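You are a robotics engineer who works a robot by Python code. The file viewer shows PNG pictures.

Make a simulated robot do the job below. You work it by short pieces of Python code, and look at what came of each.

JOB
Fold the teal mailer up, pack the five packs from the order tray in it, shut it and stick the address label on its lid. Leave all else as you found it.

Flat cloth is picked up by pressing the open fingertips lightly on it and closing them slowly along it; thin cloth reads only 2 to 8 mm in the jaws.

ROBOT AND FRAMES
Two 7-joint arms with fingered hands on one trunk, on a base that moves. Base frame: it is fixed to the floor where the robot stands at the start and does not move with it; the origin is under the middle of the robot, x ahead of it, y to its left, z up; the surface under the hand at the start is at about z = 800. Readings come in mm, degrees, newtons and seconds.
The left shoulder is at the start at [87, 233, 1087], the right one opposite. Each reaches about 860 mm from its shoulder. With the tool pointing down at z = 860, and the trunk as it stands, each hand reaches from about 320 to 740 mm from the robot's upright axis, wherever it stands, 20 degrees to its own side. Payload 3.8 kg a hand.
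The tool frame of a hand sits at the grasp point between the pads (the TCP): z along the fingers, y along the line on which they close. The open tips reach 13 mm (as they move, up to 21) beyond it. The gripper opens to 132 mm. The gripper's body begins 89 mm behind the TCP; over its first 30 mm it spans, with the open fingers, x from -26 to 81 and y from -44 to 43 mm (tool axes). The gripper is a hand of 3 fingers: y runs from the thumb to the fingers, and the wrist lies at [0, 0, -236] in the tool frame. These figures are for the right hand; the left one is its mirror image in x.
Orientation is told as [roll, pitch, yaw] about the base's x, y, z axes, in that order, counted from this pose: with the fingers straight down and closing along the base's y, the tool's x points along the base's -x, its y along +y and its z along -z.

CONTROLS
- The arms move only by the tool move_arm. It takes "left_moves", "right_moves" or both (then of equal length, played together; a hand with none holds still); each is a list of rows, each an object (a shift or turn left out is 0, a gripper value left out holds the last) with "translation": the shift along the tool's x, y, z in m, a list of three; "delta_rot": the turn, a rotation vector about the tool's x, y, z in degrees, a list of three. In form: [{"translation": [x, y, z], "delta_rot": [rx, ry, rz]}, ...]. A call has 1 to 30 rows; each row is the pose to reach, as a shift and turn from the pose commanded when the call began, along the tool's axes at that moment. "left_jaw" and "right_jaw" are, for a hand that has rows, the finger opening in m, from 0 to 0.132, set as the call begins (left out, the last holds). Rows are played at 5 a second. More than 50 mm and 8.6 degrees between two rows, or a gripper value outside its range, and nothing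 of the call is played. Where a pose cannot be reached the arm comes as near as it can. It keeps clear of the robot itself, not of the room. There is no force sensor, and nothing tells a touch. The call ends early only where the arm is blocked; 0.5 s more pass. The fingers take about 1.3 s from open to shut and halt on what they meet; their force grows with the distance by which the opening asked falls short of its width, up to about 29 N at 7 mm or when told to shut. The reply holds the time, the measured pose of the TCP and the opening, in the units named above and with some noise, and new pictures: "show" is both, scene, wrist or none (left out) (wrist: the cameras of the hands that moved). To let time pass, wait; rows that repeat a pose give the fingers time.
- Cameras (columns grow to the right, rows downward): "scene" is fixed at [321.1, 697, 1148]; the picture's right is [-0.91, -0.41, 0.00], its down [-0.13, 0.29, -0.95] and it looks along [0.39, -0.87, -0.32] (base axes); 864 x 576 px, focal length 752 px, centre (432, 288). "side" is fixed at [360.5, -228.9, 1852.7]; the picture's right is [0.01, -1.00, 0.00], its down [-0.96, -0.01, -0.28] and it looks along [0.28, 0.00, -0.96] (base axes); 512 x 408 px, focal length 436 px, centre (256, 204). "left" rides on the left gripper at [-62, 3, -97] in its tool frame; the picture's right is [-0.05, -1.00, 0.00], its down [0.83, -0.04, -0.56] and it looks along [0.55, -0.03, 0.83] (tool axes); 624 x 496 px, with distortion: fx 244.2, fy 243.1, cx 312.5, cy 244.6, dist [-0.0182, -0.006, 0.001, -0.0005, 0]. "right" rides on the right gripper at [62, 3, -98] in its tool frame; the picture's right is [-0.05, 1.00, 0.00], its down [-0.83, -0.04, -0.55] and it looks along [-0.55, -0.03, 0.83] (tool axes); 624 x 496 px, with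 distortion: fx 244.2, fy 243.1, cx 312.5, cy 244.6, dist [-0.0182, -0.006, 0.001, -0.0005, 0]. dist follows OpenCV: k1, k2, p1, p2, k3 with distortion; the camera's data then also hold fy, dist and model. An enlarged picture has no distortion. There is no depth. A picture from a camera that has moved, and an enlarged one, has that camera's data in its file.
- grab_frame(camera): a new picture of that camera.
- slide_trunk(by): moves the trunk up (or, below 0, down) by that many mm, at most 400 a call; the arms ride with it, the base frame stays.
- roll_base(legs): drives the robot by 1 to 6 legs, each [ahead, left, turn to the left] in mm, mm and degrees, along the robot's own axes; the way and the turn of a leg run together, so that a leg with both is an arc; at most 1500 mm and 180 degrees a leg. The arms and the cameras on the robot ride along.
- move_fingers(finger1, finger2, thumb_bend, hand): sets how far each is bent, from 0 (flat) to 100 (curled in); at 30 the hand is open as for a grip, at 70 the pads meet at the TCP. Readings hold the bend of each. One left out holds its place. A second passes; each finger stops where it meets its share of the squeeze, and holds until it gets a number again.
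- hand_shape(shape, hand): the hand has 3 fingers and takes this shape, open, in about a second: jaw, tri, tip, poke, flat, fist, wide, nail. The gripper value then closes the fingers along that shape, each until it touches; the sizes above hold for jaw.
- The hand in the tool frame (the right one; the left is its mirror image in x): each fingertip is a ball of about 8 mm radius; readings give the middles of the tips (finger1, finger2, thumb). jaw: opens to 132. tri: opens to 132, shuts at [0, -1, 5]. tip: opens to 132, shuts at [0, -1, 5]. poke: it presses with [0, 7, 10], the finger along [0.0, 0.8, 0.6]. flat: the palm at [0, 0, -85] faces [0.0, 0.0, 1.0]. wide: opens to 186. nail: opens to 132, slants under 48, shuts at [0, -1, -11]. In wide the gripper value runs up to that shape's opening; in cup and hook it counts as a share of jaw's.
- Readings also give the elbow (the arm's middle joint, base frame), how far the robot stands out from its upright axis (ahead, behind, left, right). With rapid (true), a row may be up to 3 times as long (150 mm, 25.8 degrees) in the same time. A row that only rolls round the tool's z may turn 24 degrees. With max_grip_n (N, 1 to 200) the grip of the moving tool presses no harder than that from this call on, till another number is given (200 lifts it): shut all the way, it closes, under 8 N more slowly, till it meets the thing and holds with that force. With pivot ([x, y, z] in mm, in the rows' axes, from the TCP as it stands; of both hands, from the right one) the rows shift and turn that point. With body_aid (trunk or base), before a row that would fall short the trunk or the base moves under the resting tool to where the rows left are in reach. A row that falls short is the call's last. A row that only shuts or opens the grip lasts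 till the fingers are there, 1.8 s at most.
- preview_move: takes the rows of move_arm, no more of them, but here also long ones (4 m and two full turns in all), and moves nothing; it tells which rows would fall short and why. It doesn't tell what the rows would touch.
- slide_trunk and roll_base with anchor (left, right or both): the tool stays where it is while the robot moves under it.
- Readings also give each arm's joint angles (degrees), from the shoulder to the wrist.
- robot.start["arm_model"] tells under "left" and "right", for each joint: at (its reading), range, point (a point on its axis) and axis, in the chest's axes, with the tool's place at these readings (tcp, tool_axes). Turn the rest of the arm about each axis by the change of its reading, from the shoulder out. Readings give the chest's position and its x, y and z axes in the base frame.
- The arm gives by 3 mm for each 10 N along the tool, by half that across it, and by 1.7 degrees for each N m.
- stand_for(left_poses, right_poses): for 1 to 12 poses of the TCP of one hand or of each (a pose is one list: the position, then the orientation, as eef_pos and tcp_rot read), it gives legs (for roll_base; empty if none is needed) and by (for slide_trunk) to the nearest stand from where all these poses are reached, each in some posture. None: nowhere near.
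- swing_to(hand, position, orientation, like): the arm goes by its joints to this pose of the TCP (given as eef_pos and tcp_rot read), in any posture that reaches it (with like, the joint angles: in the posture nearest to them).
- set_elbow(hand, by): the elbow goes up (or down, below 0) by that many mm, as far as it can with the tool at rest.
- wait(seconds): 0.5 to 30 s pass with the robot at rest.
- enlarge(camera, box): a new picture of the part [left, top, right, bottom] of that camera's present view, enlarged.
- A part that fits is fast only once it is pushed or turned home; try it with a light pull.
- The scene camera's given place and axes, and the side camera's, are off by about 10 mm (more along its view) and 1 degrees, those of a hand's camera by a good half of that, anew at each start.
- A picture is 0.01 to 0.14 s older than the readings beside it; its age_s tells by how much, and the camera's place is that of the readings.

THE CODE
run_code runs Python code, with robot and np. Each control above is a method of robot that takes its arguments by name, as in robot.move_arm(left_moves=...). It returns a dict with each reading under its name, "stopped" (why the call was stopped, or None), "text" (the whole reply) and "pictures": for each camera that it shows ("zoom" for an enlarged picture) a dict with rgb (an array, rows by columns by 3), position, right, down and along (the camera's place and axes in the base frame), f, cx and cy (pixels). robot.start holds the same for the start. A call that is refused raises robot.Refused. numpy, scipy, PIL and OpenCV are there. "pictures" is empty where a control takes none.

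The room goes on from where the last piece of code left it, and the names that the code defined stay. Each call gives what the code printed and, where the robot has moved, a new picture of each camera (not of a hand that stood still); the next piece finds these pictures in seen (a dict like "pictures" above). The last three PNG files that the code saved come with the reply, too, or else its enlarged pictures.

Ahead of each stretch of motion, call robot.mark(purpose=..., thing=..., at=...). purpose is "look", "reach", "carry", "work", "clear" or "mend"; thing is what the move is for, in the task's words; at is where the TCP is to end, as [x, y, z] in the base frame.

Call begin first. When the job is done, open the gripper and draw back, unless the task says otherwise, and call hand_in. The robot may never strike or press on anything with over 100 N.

Request:
begin()

```text
The code runs in /workdir/runs/start0.
t: 0.0
left_eef_pos: [586.3, 158.0, 1019.1]
left_tcp_rot: [0.0, 0.0, 0.0]
left_grip_width: 131.8
left_shape: jaw
left_bend: [30.0, 30.0, 30.0]
left_fingertips: [[-11.7, 74.0, 5.6], [11.9, 74.1, 5.1], [0.3, -74.9, 4.4]]
left_joint angles: [130.1, 56.1, -80.2, 73.3, -73.0, 100.1, -42.8]
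left_elbow: [369.8, 353.0, 1193.1]
right_eef_pos: [388.6, -327.9, 1061.7]
right_tcp_rot: [0.0, -0.2, -0.2]
right_grip_width: 131.9
right_shape: jaw
right_bend: [30.0, 30.0, 30.0]
right_fingertips: [[11.8, 73.4, 4.6], [-11.4, 74.2, 4.9], [-0.1, -75.2, 3.4]]
right_joint angles: [23.2, 128.2, 25.3, 109.5, -49.6, 93.3, 127.4]
right_elbow: [138.8, -489.1, 1264.0]
trunk travel left (down, up): [-375.0, 107.0]
robot x, y, heading: [-1.1, 0.4, 0.2]
stands out: [675.0, 280.0, 422.0, 568.0]
chest position: [41.7, -0.2, 1074.3]
chest axes: [[0.8929, 0.0, -0.4503], [0.0, 1.0, 0.0], [0.4503, 0.0, 0.8929]]
at 0 s; pictures: scene, right, left, side
```

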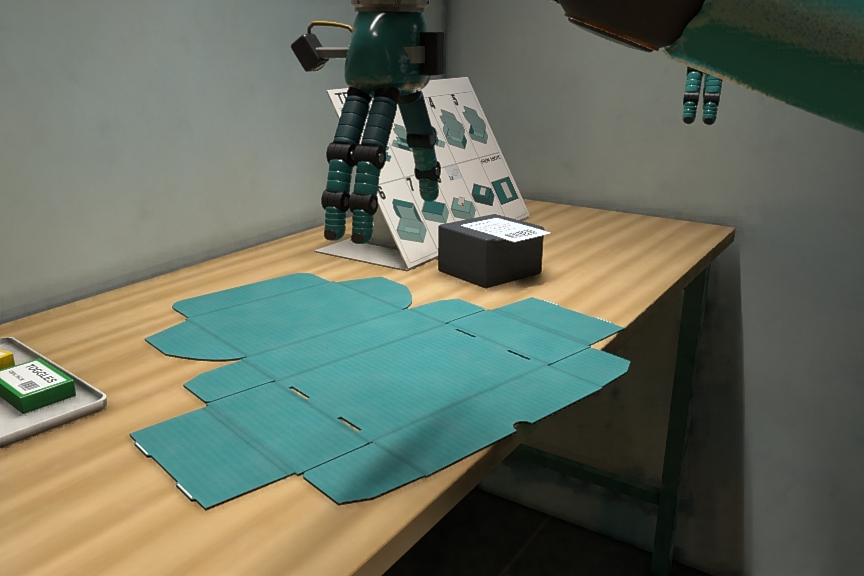

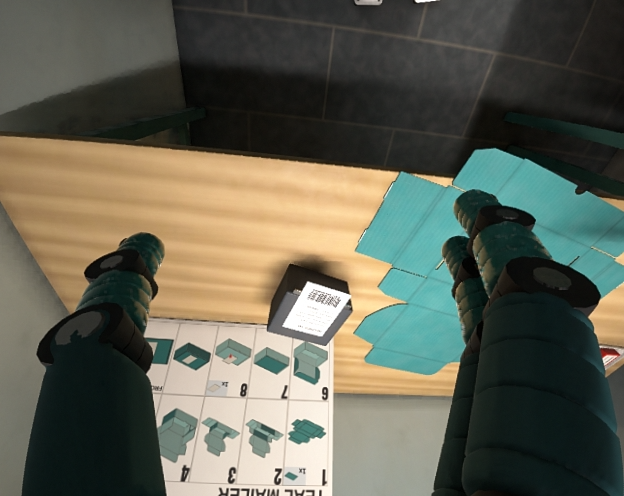

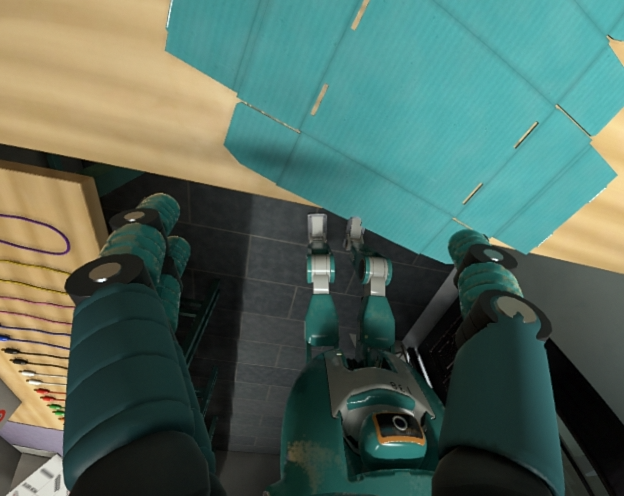

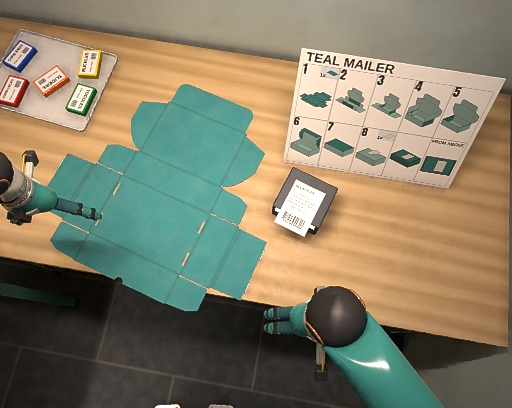

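```python
from PIL import Image
import numpy as np
print(robot.start.keys())
print(robot.start['arm_model'])
def zoom(cam,box,name):
    r=robot.enlarge(camera=cam,box=box)
    p=r['pictures']['zoom']
    Image.fromarray(p['rgb']).save(name)
    print(name,p['rgb'].shape,{k:v for k,v in p.items() if k!='rgb'})
    return p
z1=zoom('side',[280,45,400,140],'a.png')
z2=zoom('side',[385,55,510,155],'b.png')
z3=zoom('side',[275,105,400,200],'c.png')
```

```text
dict_keys(['stopped', 'text', 't', 'left_eef_pos', 'left_tcp_rot', 'left_grip_width', 'left_shape', 'left_bend', 'left_fingertips', 'left_joint angles', 'left_elbow', 'right_eef_pos', 'right_tcp_rot', 'right_grip_width', 'right_shape', 'right_bend', 'right_fingertips', 'right_joint angles', 'right_elbow', 'trunk travel left (down, up)', 'robot x, y, heading', 'stands out', 'chest position', 'chest axes', 'pictures', 'arm_model'])
{'left': {'at': [130.11, 56.07, -80.2, 73.3, -72.99, 100.06, -42.82], 'range': [[-66.0, 170.0], [-23.0, 147.0], [-147.0, 147.0], [2.0, 144.0], [-164.0, 164.0], [-115.0, 115.0], [-172.0, 172.0]], 'point': [[20.0, 173.9, 0.0], [35.6, 233.0, 32.0], [93.2, 276.7, 96.3], [238.3, 352.2, 254.6], [301.5, 303.9, 314.6], [406.5, 157.8, 407.3], [431.3, 157.7, 358.1]], 'axis': [[0.0, -0.9553, -0.2955], [-0.6443, -0.226, 0.7306], [-0.5953, -0.4514, -0.6647], [0.7167, 0.0757, -0.6933], [-0.5191, 0.7218, -0.4577], [0.6551, 0.68, 0.3294], [-0.4499, 0.0008, 0.8931]], 'slides': [False, False, False, False, False, False, False], 'tcp': [512.9, 157.6, 196.2], 'tool_axes': [[-0.8931, -0.0004, -0.4499], [0.0, 1.0, -0.0009], [0.4499, -0.0008, -0.8931]]}, 'right': {'at': [23.23, 128.18, 25.27, 109.5, -49.6, 93.31, 127.37], 'range': [[-66.0, 170.0], [-23.0, 147.0], [-147.0, 147.0], [2.0, 144.0], [-164.0, 164.0], [-115.0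, 115.0], [-172.0, 172.0]], 'point': [[20.0, -173.9, 0.0], [28.1, -242.4, 1.6], [14.4, -319.3, 58.7], [2.4, -488.0, 211.0], [70.1, -449.0, 273.0], [208.2, -326.7, 356.3], [233.1, -326.7, 307.2]], 'axis': [[0.0, -0.9553, 0.2955], [-0.9189, -0.1166, -0.3769], [-0.1413, -0.7947, 0.5904], [-0.7253, 0.489, 0.4846], [0.6823, 0.6044, 0.4113], [-0.5399, 0.7959, -0.2739], [0.4527, 0.0003, -0.8917]], 'slides': [False, False, False, False, False, False, False], 'tcp': [315.2, -326.7, 145.5], 'tool_axes': [[-0.8917, 0.0019, -0.4527], [0.0016, 1.0, 0.0011], [0.4527, 0.0003, -0.8917]]}}
a.png (408, 512, 3) {'position': array([ 360.5, -228.9, 1852.7]), 'right': array([ 0.007, -1.   ,  0.   ]), 'down': array([-0.9591, -0.0067, -0.2831]), 'along': array([ 0.2831,  0.002 , -0.9591]), 'f': 1862.4, 'cx': -102.4, 'cy': 679.7, 'age_s': 0.095}
b.png (408, 512, 3) {'position': array([ 360.5, -228.9, 1852.7]), 'right': array([ 0.007, -1.   ,  0.   ]), 'down': array([-0.9591, -0.0067, -0.2831]), 'along': array([ 0.2831,  0.002 , -0.9591]), 'f': 1780.9, 'cx': -525.3, 'cy': 607.9, 'age_s': 0.095}
c.png (408, 512, 3) {'position': array([ 360.5, -228.9, 1852.7]), 'right': array([ 0.007, -1.   ,  0.   ]), 'down': array([-0.9591, -0.0067, -0.2831]), 'along': array([ 0.2831,  0.002 , -0.9591]), 'f': 1787.9, 'cx': -77.8, 'cy': 414.9, 'age_s': 0.095}
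at 0 s; pictures: a.png, b.png, c.png
```

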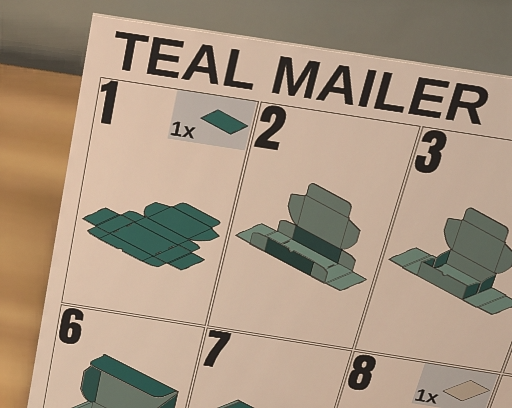

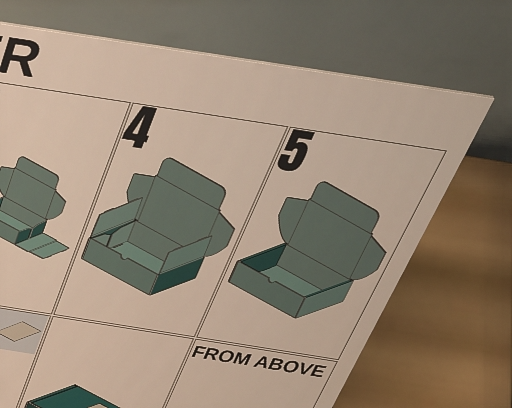

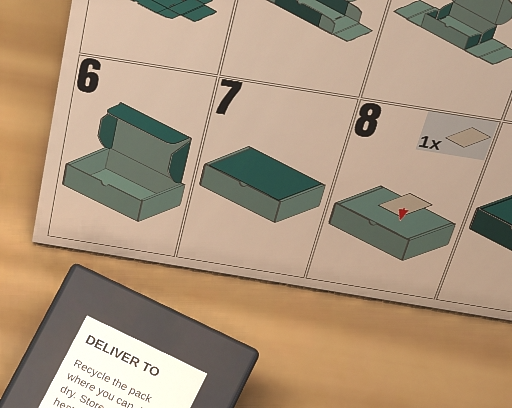

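```python
def zoom(cam,box,name=None,scale=1):
    r=robot.enlarge(camera=cam,box=[int(b) for b in box])
    p=r['pictures']['zoom']
    if name:
        im=Image.fromarray(p['rgb'])
        if scale!=1: im=im.resize((int(im.width*scale),int(im.height*scale)),Image.LANCZOS)
        im.save(name)
    return p
z1=zoom('side',[328,70,408,134],'a.png',2)
z2=zoom('side',[400,80,490,152],'b.png',2)
z3=zoom('side',[380,125,470,197],'c.png',2)
```

```text
at 0 s; pictures: a.png, b.png, c.png
```

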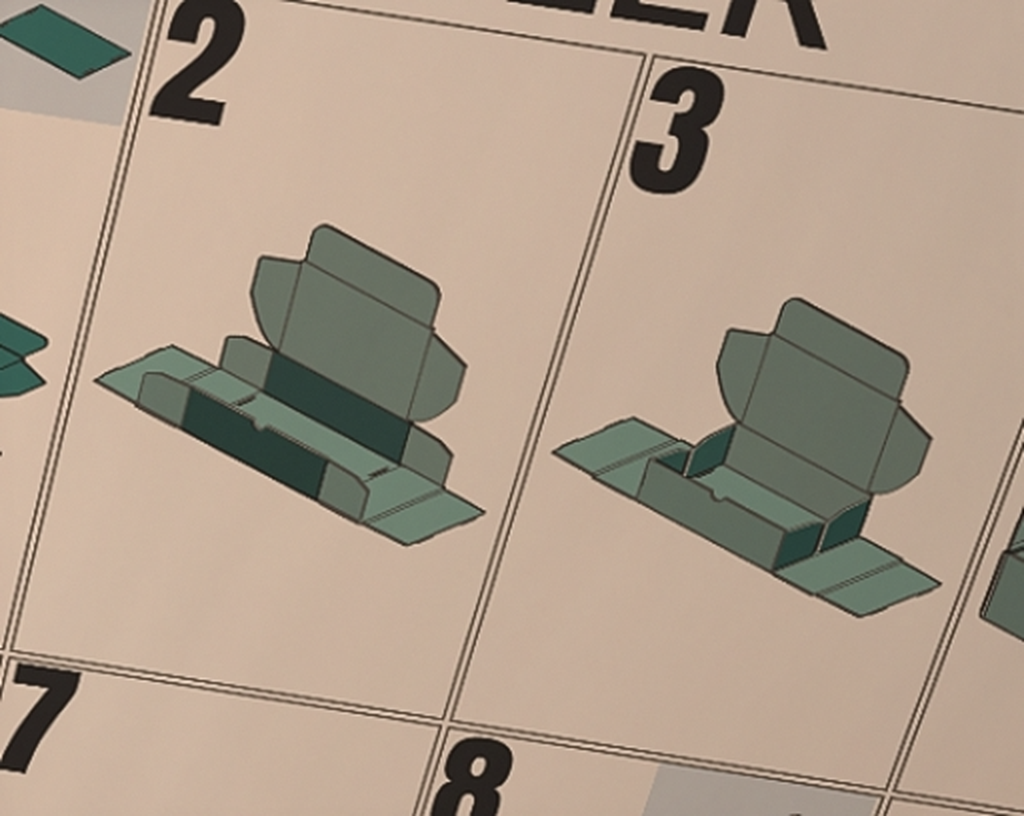

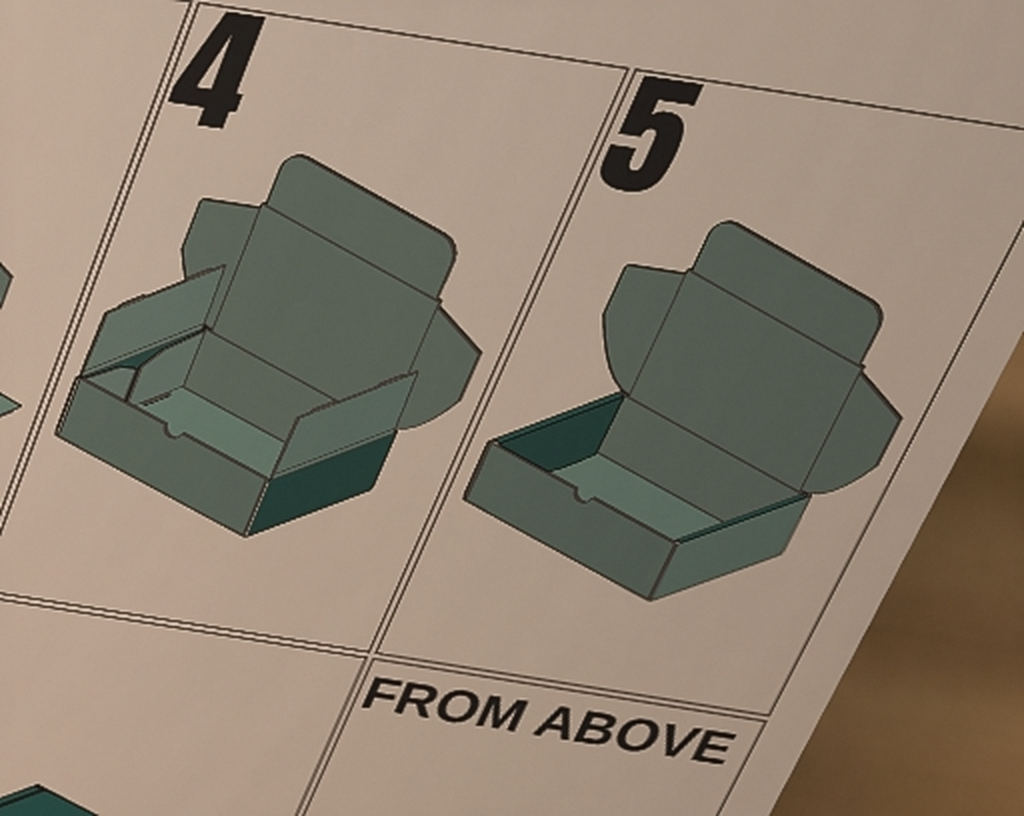

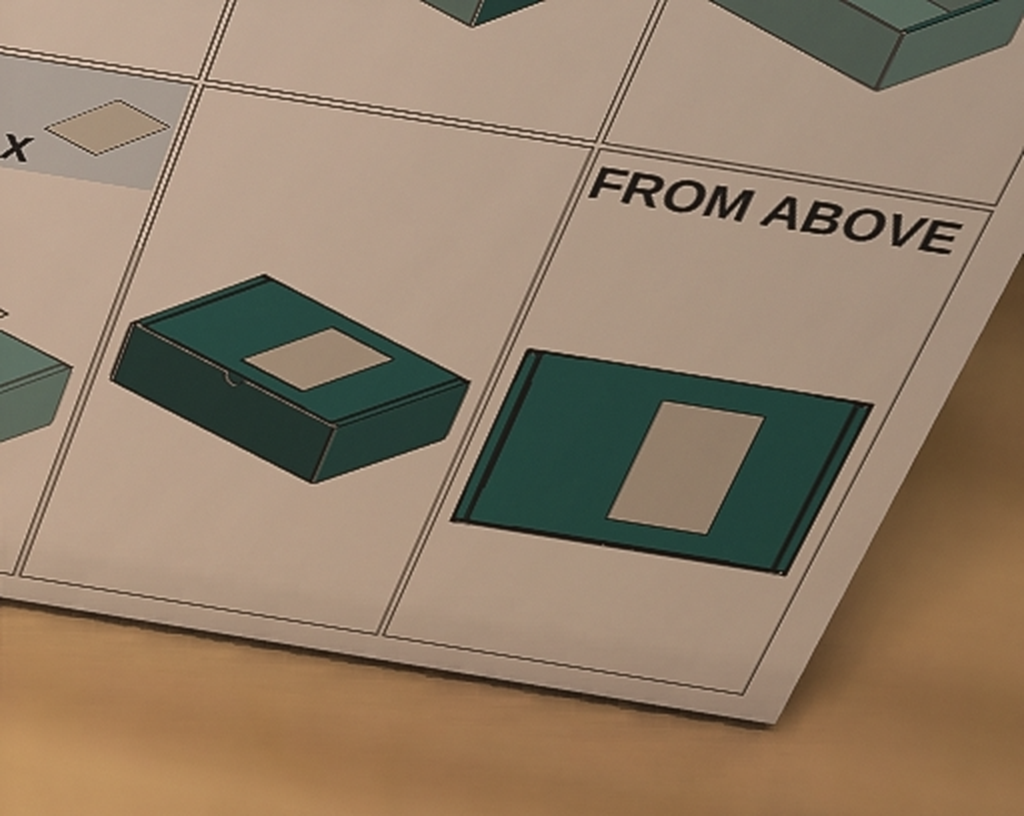

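```python
z4=zoom('side',[10,75,300,320],'a.png',2)
z5=zoom('side',[0,25,135,135],'b.png',2)
z6=zoom('side',[255,160,355,245],'c.png',2)
```

```text
at 0 s; pictures: a.png, b.png, c.png
```

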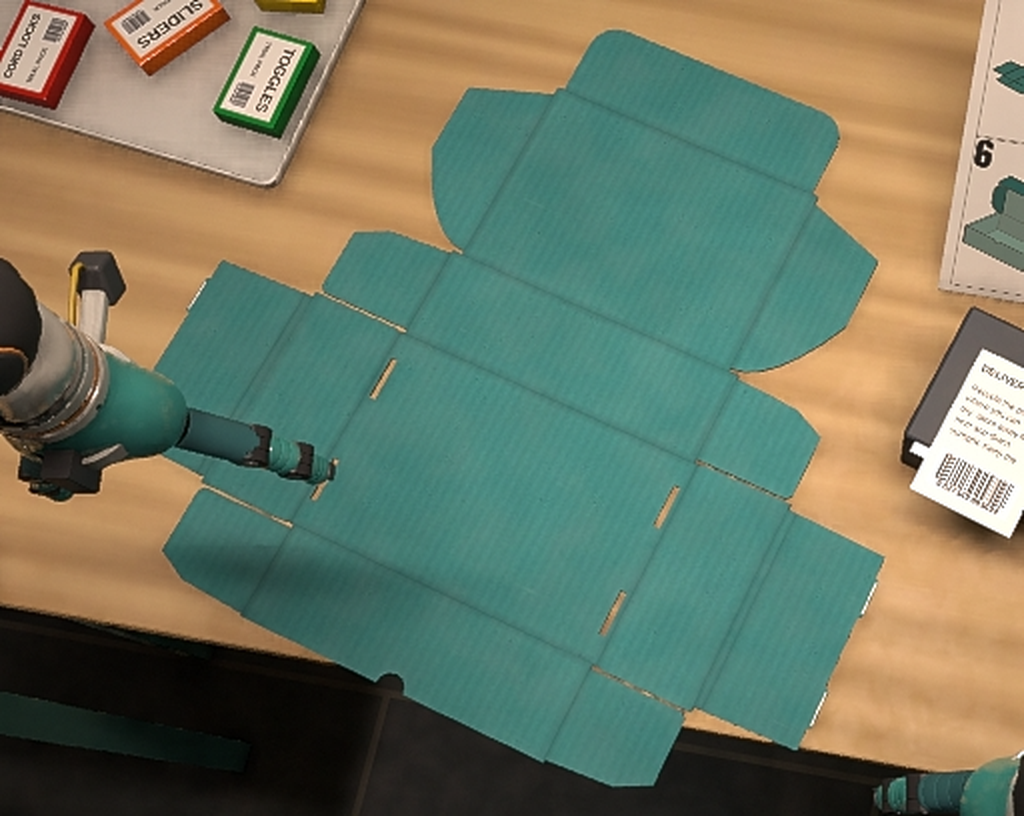

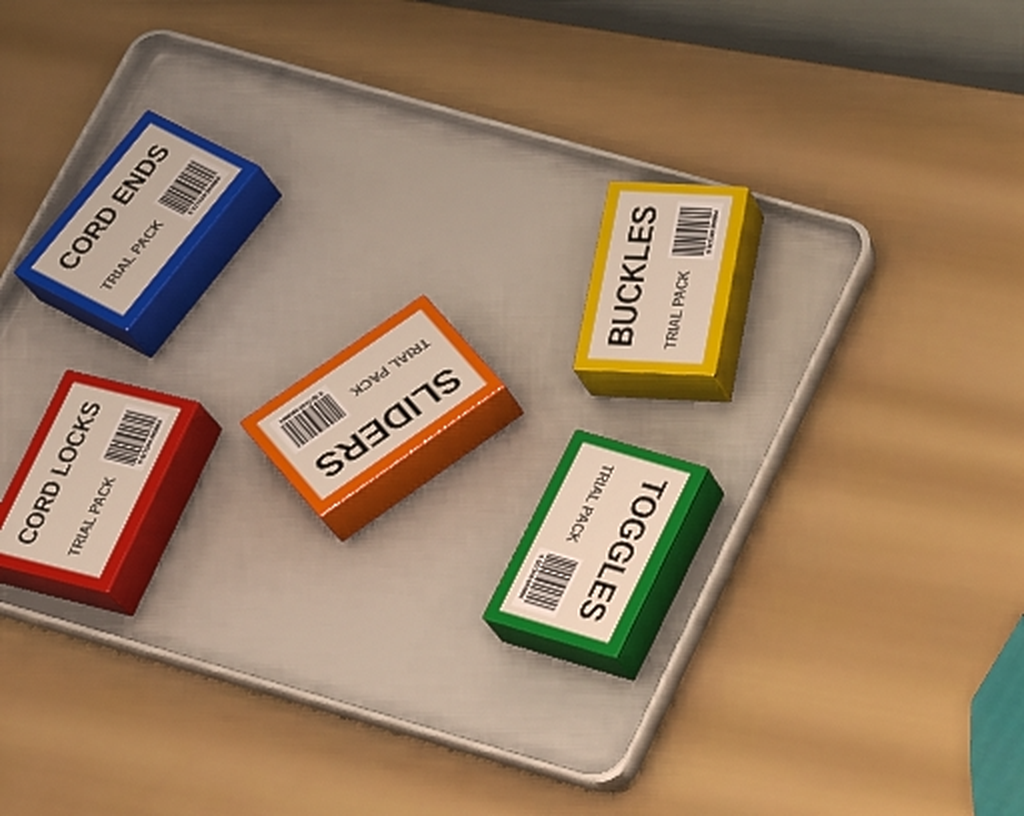

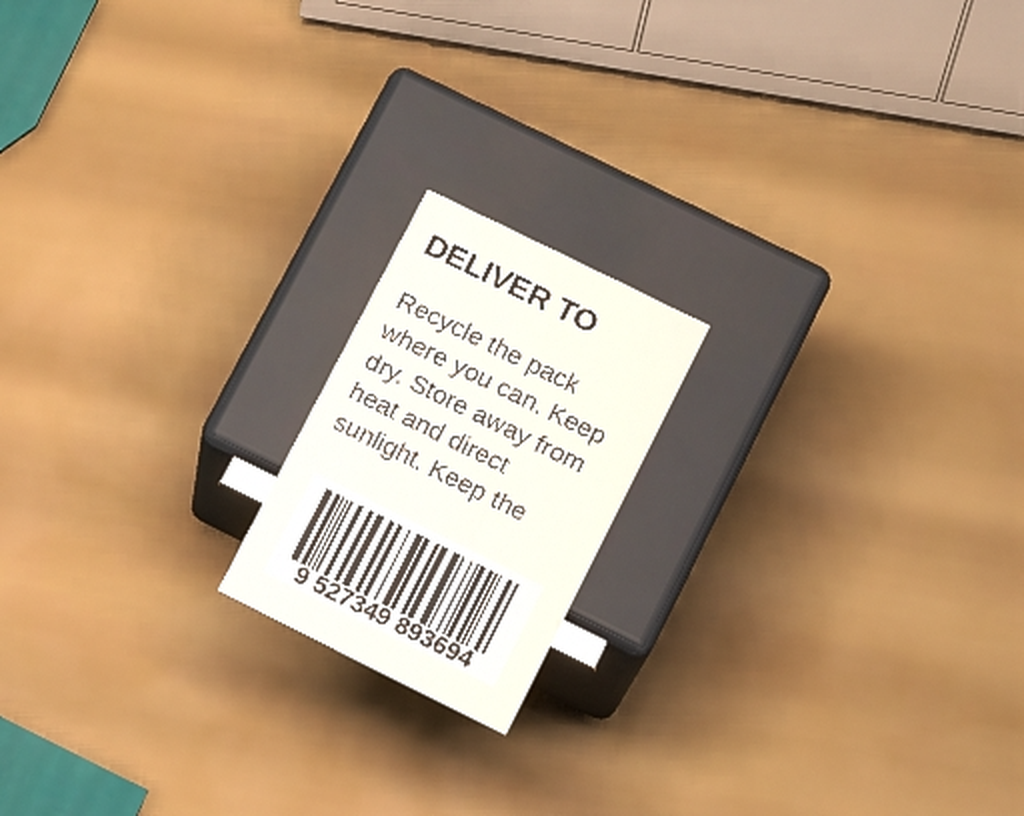

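```python
z7=zoom('scene',[110,370,400,540],'a.png',1.3)
z8=zoom('scene',[420,200,660,440],'b.png',1.3)
z9=zoom('scene',[130,240,430,420],'c.png',1.3)
```

```text
at 0 s; pictures: a.png, b.png, c.png
```

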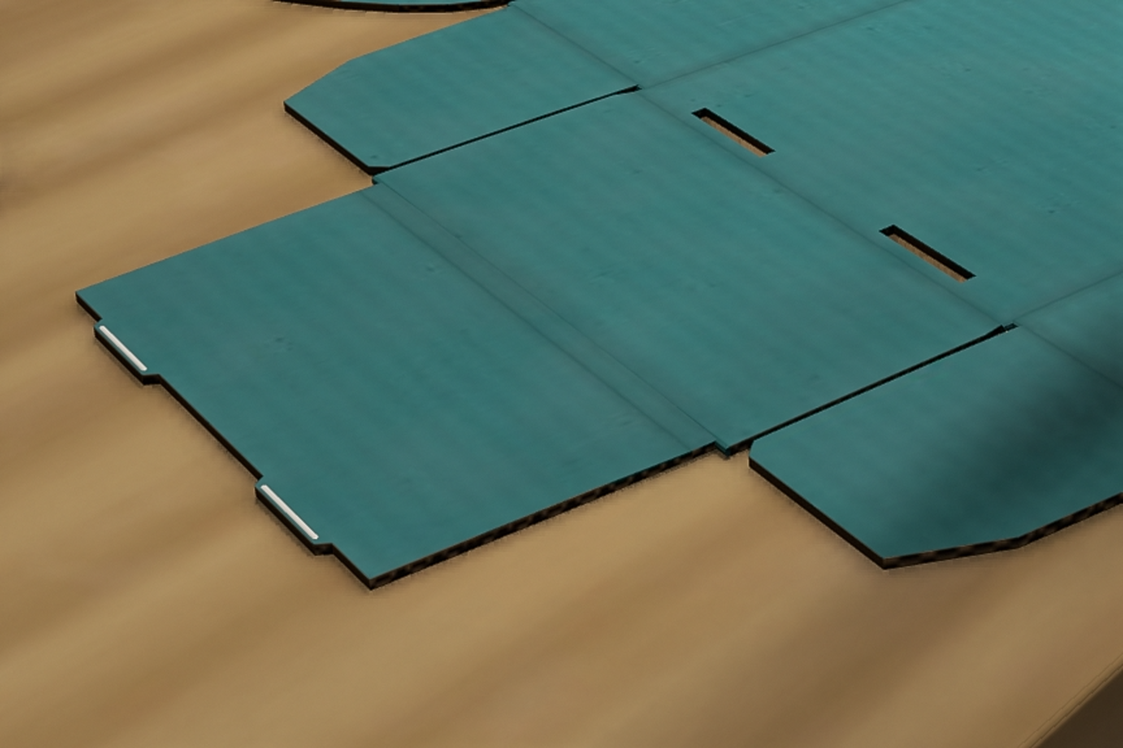

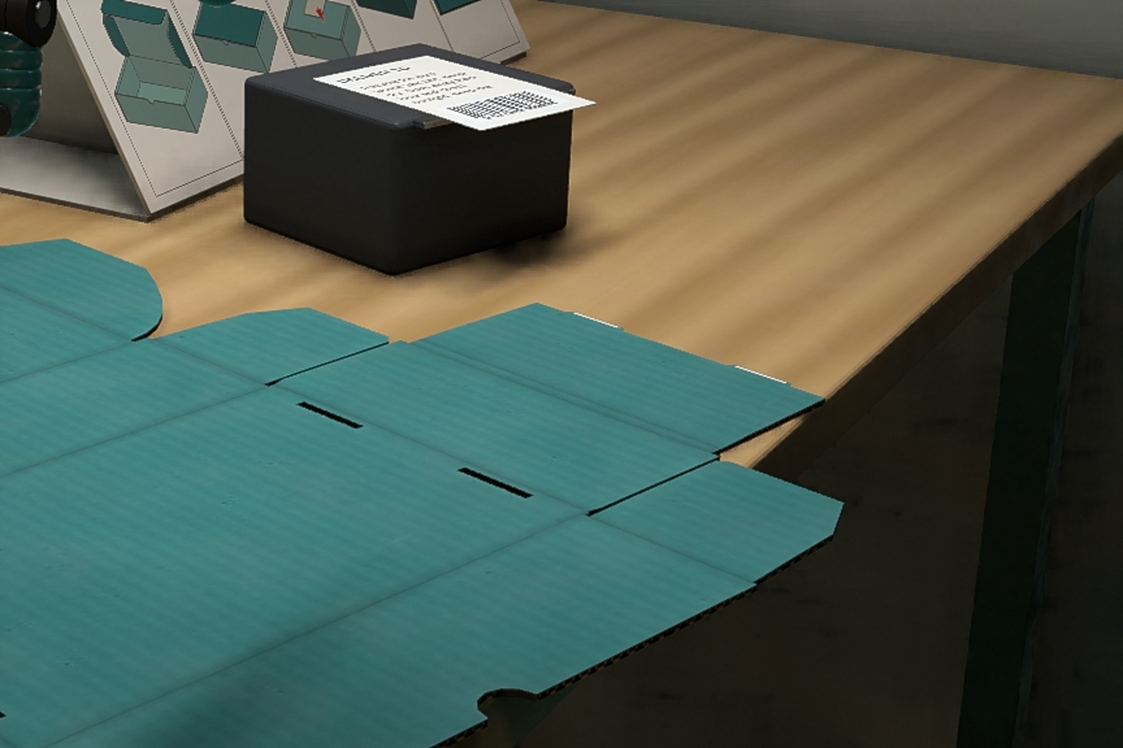

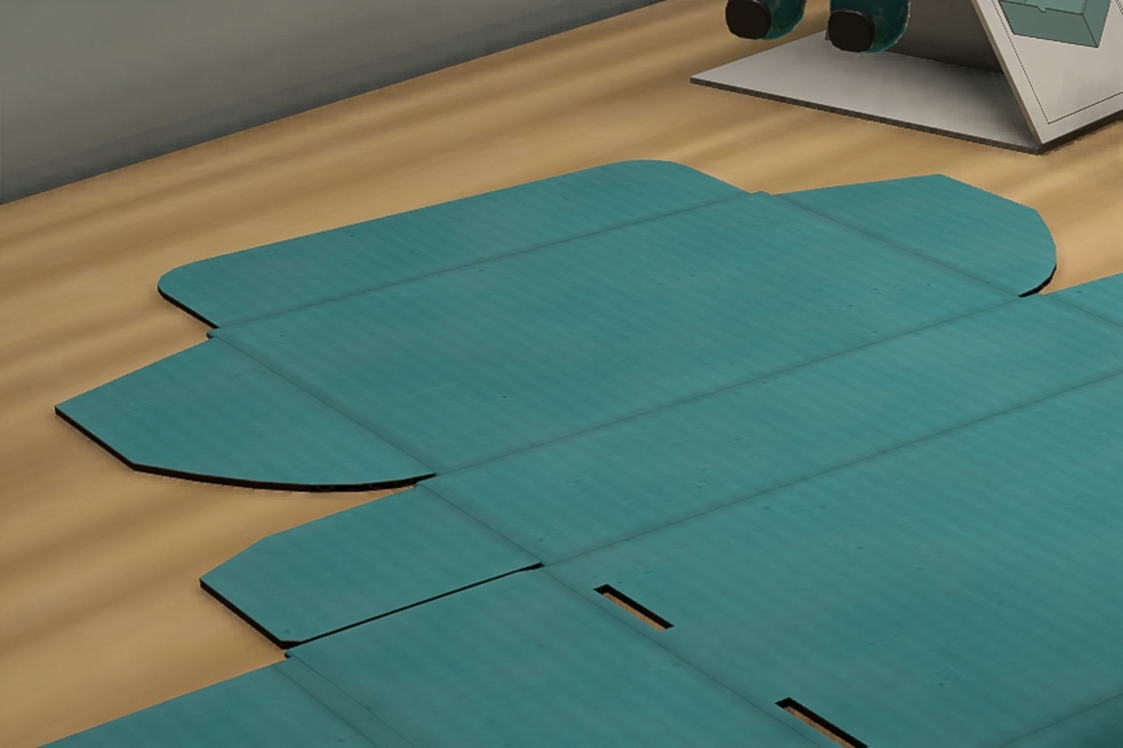

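```python
import cv2
from scipy.spatial.transform import Rotation as Rot
from PIL import ImageDraw
S=robot.start['pictures']
for k,p in S.items(): print(k,{a:b for a,b in p.items() if a!='rgb'})
def proj(p,P):
    P=np.asarray(P,float); d=P-np.asarray(p['position'])
    x=d@np.asarray(p['right']); y=d@np.asarray(p['down']); z=d@np.asarray(p['along'])
    x=x/z;y=y/z
    if 'dist' in p and p['dist'] is not None:
        k1,k2,p1,p2,k3=p['dist']; r2=x*x+y*y
        r2=np.minimum(r2,4)
        f=1+k1*r2+k2*r2*r2+k3*r2**3
        x,y=x*f+2*p1*x*y+p2*(r2+2*x*x), y*f+p1*(r2+2*y*y)+2*p2*x*y
    return np.stack([p['f']*x+p['cx'],p.get('fy',p['f'])*y+p['cy']],-1)
def ray(p,uv):
    x=(uv[0]-p['cx'])/p['f']; y=(uv[1]-p['cy'])/p.get('fy',p['f'])
    if 'dist' in p and p['dist'] is not None:
        x,y=cv2.undistortPoints(np.array([[[x,y]]],float),np.eye(3),np.array(p['dist'],float))[0,0]
    d=x*np.asarray(p['right'])+y*np.asarray(p['down'])+np.asarray(p['along'])
    return np.asarray(p['position'],float),d/np.linalg.norm(d)
def hit(p,uv,z):
    o,d=ray(p,uv); return o+d*(z-o[2])/d[2]
def tri(obs):
    A=np.zeros((3,3));b=np.zeros(3)
    rs=[ray(p,uv) for p,uv in obs]
    for o,d in rs:
        M=np.eye(3)-np.outer(d,d);A+=M;b+=M@o
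    X=np.linalg.solve(A,b)
    return X,[float(np.linalg.norm(np.cross(X-o,d))) for o,d in rs]
def ortho(p,z,xr,yr,res=1.0,grid=50):
    xs=np.arange(xr[1],xr[0],-res); ys=np.arange(yr[1],yr[0],-res)
    X,Y=np.meshgrid(xs,ys,indexing='ij')
    uv=proj(p,np.stack([X,Y,np.full_like(X,z)],-1)).astype(np.float32)
    im=cv2.remap(p['rgb'],uv[...,0]-0.5,uv[...,1]-0.5,cv2.INTER_CUBIC)
    im=Image.fromarray(im)
    if grid:
        d=ImageDraw.Draw(im)
        for x in range(int(np.ceil(xr[0]/grid))*grid,int(xr[1]),grid):
            for y in range(int(np.ceil(yr[0]/grid))*grid,int(yr[1]),grid):
                u=(yr[1]-y)/res;v=(xr[1]-x)/res
                d.line([u-3,v,u+3,v],fill=(255,0,0));d.line([u,v-3,u,v+3],fill=(255,0,0))
            d.text((2,(xr[1]-x)/res-5),str(x),fill=(255,255,0))
        for y in range(int(np.ceil(yr[0]/grid))*grid,int(yr[1]),grid):
            d.text(((yr[1]-y)/res-10,2),str(y),fill=(255,255,0))
    return im
ortho(z4,803,(350,1050),(-300,450),0.75).save('a.png')
ortho(S['scene'],803,(350,1050),(-300,450),0.75).save('b.png')
ortho(S['left'],803,(350,1050),(-300,450),0.75).save('c.png')
```

```text
scene {'position': array([ 321.1,  697. , 1148. ]), 'right': array([-0.9132, -0.4075,  0.    ]), 'down': array([-0.1291,  0.2893, -0.9485]), 'along': array([ 0.3865, -0.8661, -0.3168]), 'f': 752.2, 'cx': 432.0, 'cy': 288.0, 'age_s': 0.121}
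right {'position': array([ 325.2, -325.6, 1159.7]), 'right': array([5.400e-02, 9.985e-01, 4.000e-04]), 'down': array([ 0.8301, -0.0451,  0.5557]), 'along': array([ 0.5549, -0.0297, -0.8313]), 'f': 244.2, 'cx': 312.5, 'cy': 244.6, 'fy': 243.1, 'dist': array([-0.0182, -0.006 ,  0.001 , -0.0005,  0.    ]), 'model': 'radial', 'age_s': 0.094}
left {'position': array([ 650.2,  159.8, 1115.4]), 'right': array([ 0.0516, -0.9986,  0.0017]), 'down': array([-0.8306, -0.042 ,  0.5552]), 'along': array([-0.5544, -0.03  , -0.8318]), 'f': 244.2, 'cx': 312.5, 'cy': 244.6, 'fy': 243.1, 'dist': array([-0.0182, -0.006 ,  0.001 , -0.0005,  0.    ]), 'model': 'radial', 'age_s': 0.101}
side {'position': array([ 360.5, -228.9, 1852.7]), 'right': array([ 0.007, -1.   ,  0.   ]), 'down': array([-0.9591, -0.0067, -0.2831]), 'along': array([ 0.2831,  0.002 , -0.9591]), 'f': 436.5, 'cx': 256.0, 'cy': 204.0, 'age_s': 0.095}
at 0 s; pictures: a.png, b.png, c.png
```

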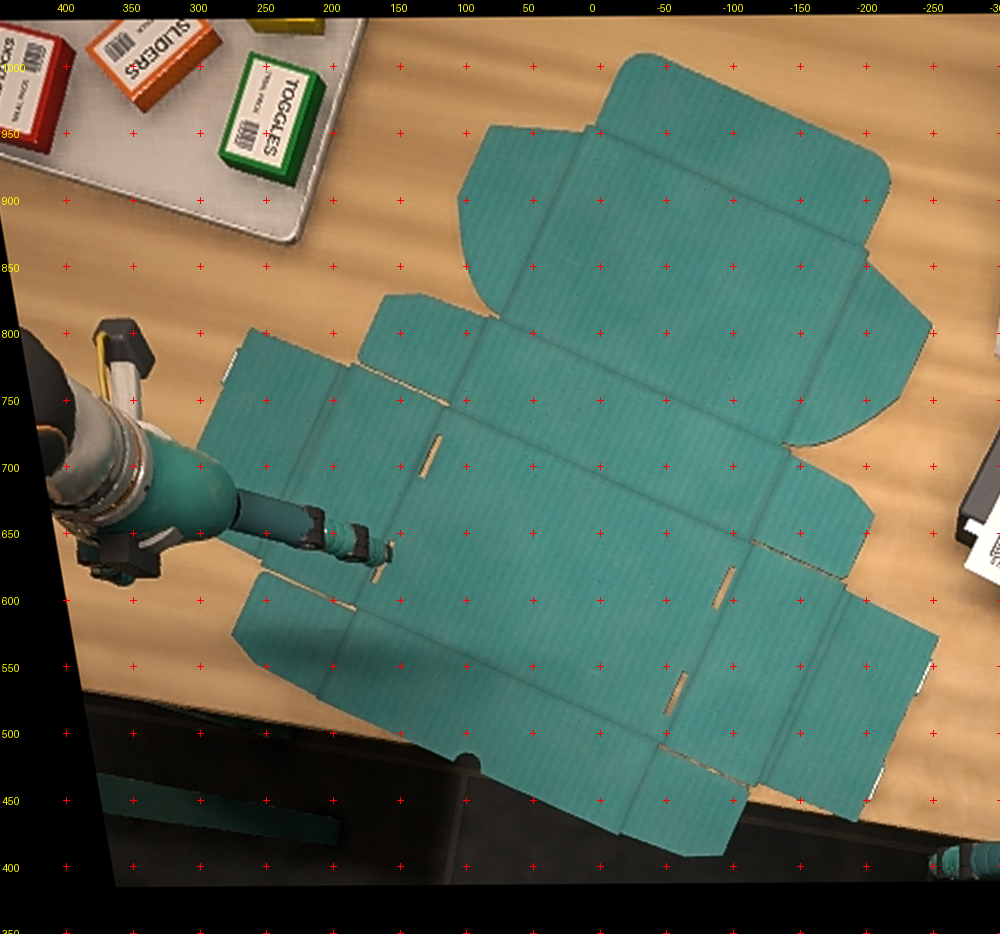

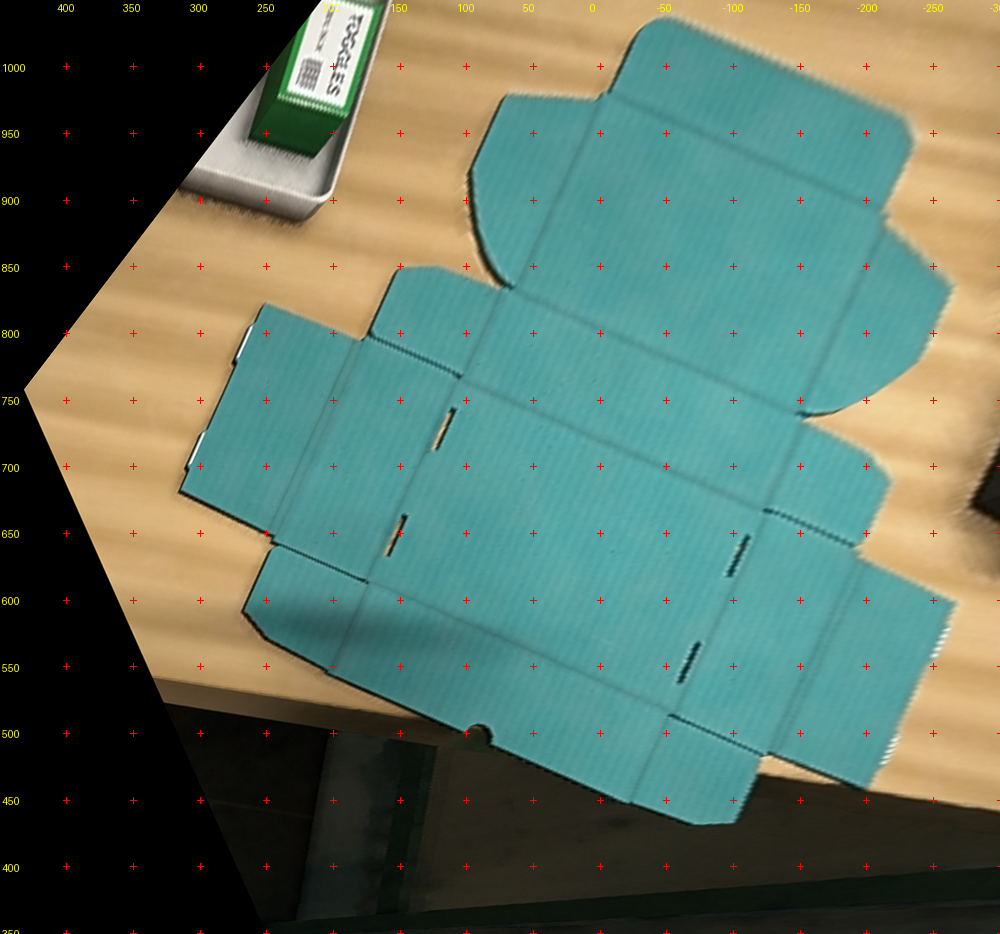

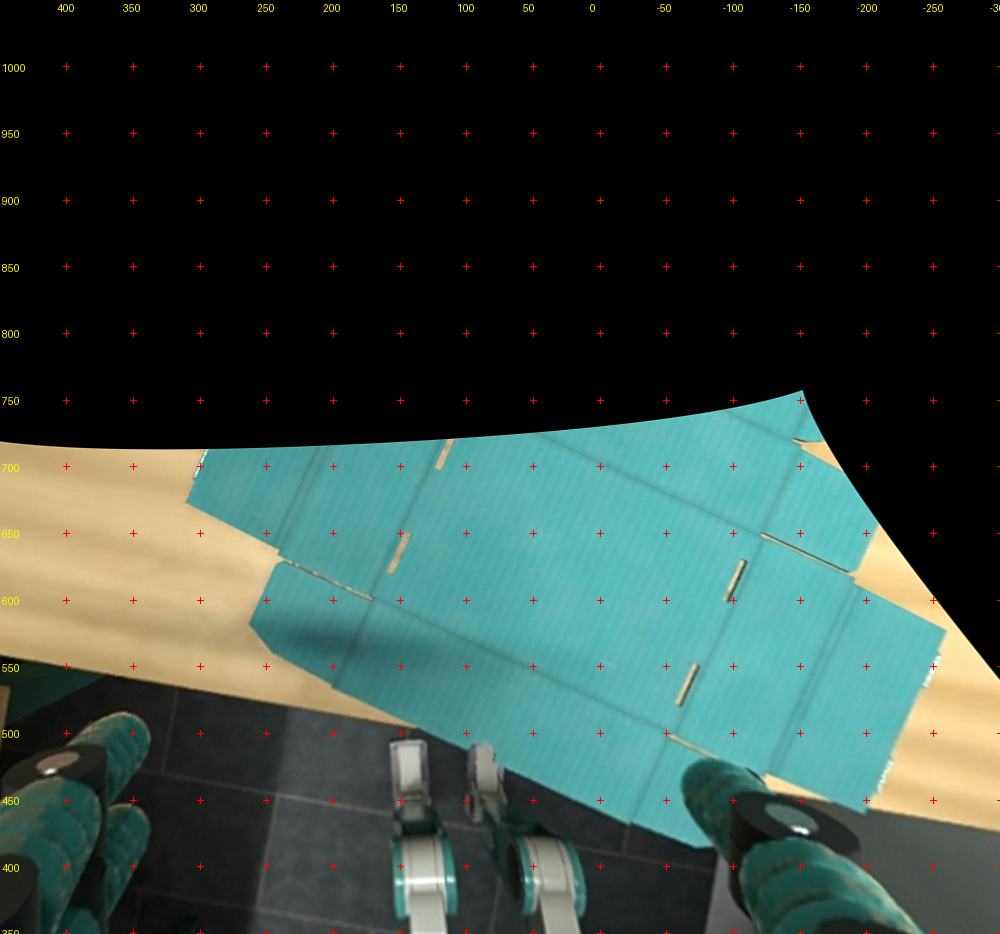

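```python
zh1=zoom('scene',[230,0,560,260],'a.png',1.3)
zh2=zoom('scene',[310,130,460,250],'b.png',1.3)
zh3=zoom('side',[0,140,120,235],'c.png',2)
```

```text
at 0 s; pictures: a.png, b.png, c.png
```

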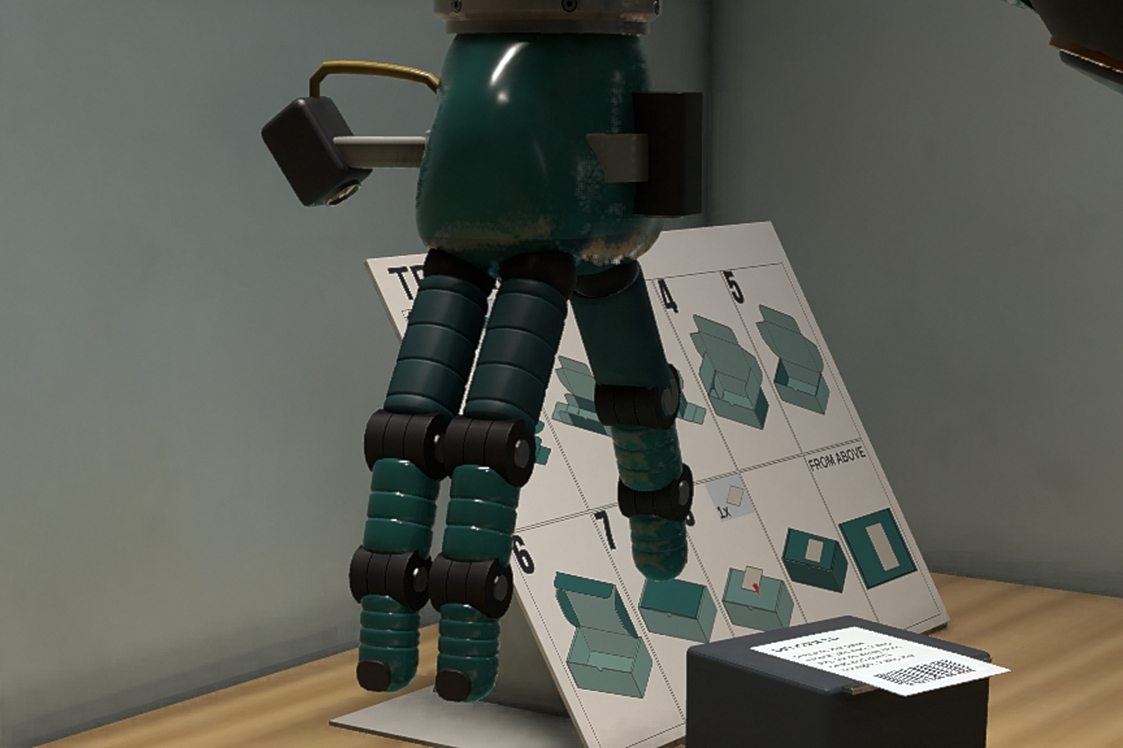

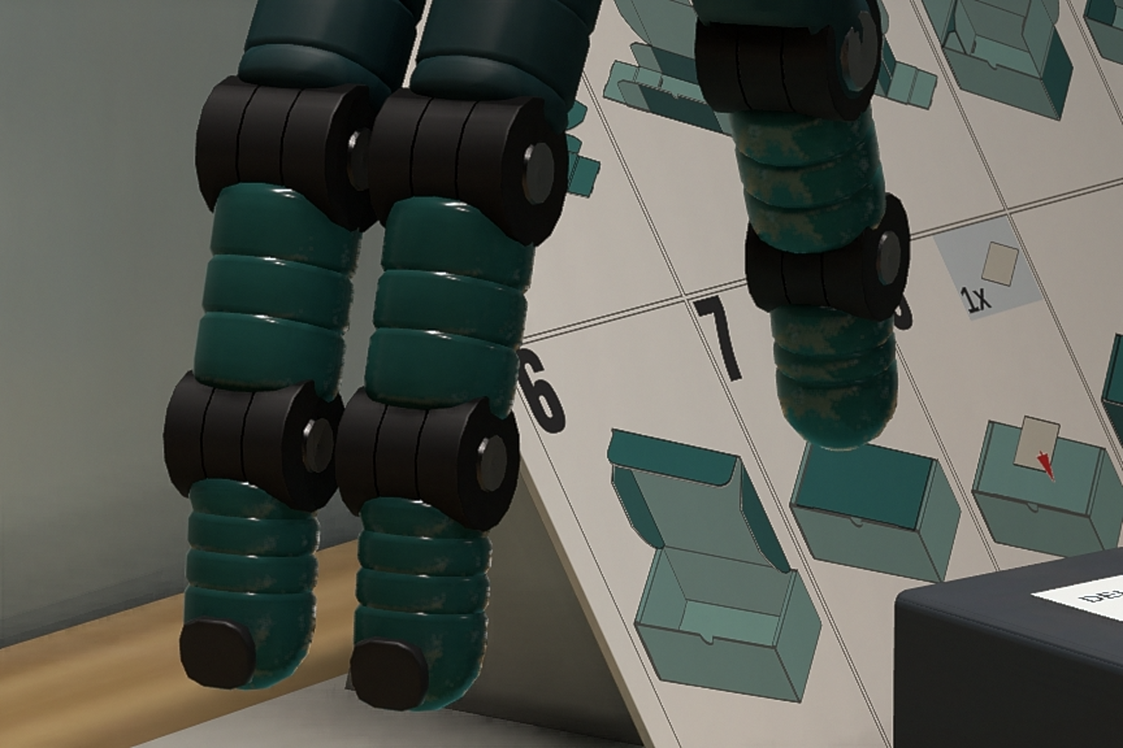

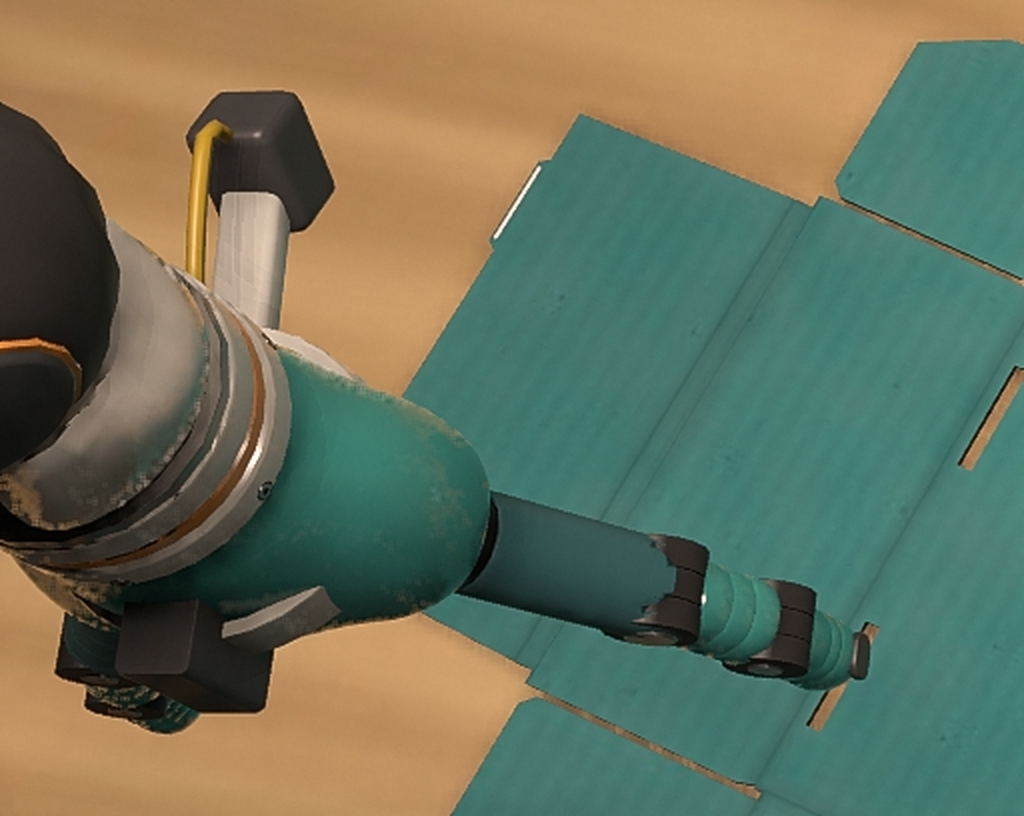

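```python
def tiles(cam,boxes):
    return [zoom(cam,b) for b in boxes]
def mosaic(ps,z,xr,yr,res):
    xs=np.arange(xr[1],xr[0],-res); ys=np.arange(yr[1],yr[0],-res)
    X,Y=np.meshgrid(xs,ys,indexing='ij'); P=np.stack([X,Y,np.full_like(X,z)],-1)
    out=np.zeros(X.shape+(3,),np.uint8); val=np.zeros(X.shape,bool)
    for p in ps:
        uv=proj(p,P).astype(np.float32)
        h,w=p['rgb'].shape[:2]
        ok=(uv[...,0]>2)&(uv[...,0]<w-2)&(uv[...,1]>2)&(uv[...,1]<h-2)&(((P-p['position'])@p['along'])>0)
        im=cv2.remap(p['rgb'],uv[...,0]-0.5,uv[...,1]-0.5,cv2.INTER_LINEAR)
        out[ok]=im[ok]; val|=ok
    return out,val
T0={}
T0['side']=tiles('side',[[x,y,x+125,y+100] for x in (40,150) for y in (75,150,220)])
T0['scene']=tiles('scene',[[x,y,x+285,y+190] for x in (115,360) for y in (250,340)])
T0['left']=tiles('left',[[150,0,400,200],[374,0,624,200],[374,80,624,280],[200,60,450,260]])
T0['right']=tiles('right',[[340,130,490,250],[340,230,490,390],[474,130,624,250]])
XR=(380,1060);YR=(-290,340)
M={k:mosaic(v,803,XR,YR,0.5) for k,v in T0.items()}
Image.fromarray(M['side'][0]).save('a.png');Image.fromarray(M['left'][0]).save('b.png');Image.fromarray(M['right'][0]).save('c.png')
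```

```text
at 0 s; pictures: a.png, b.png, c.png
```

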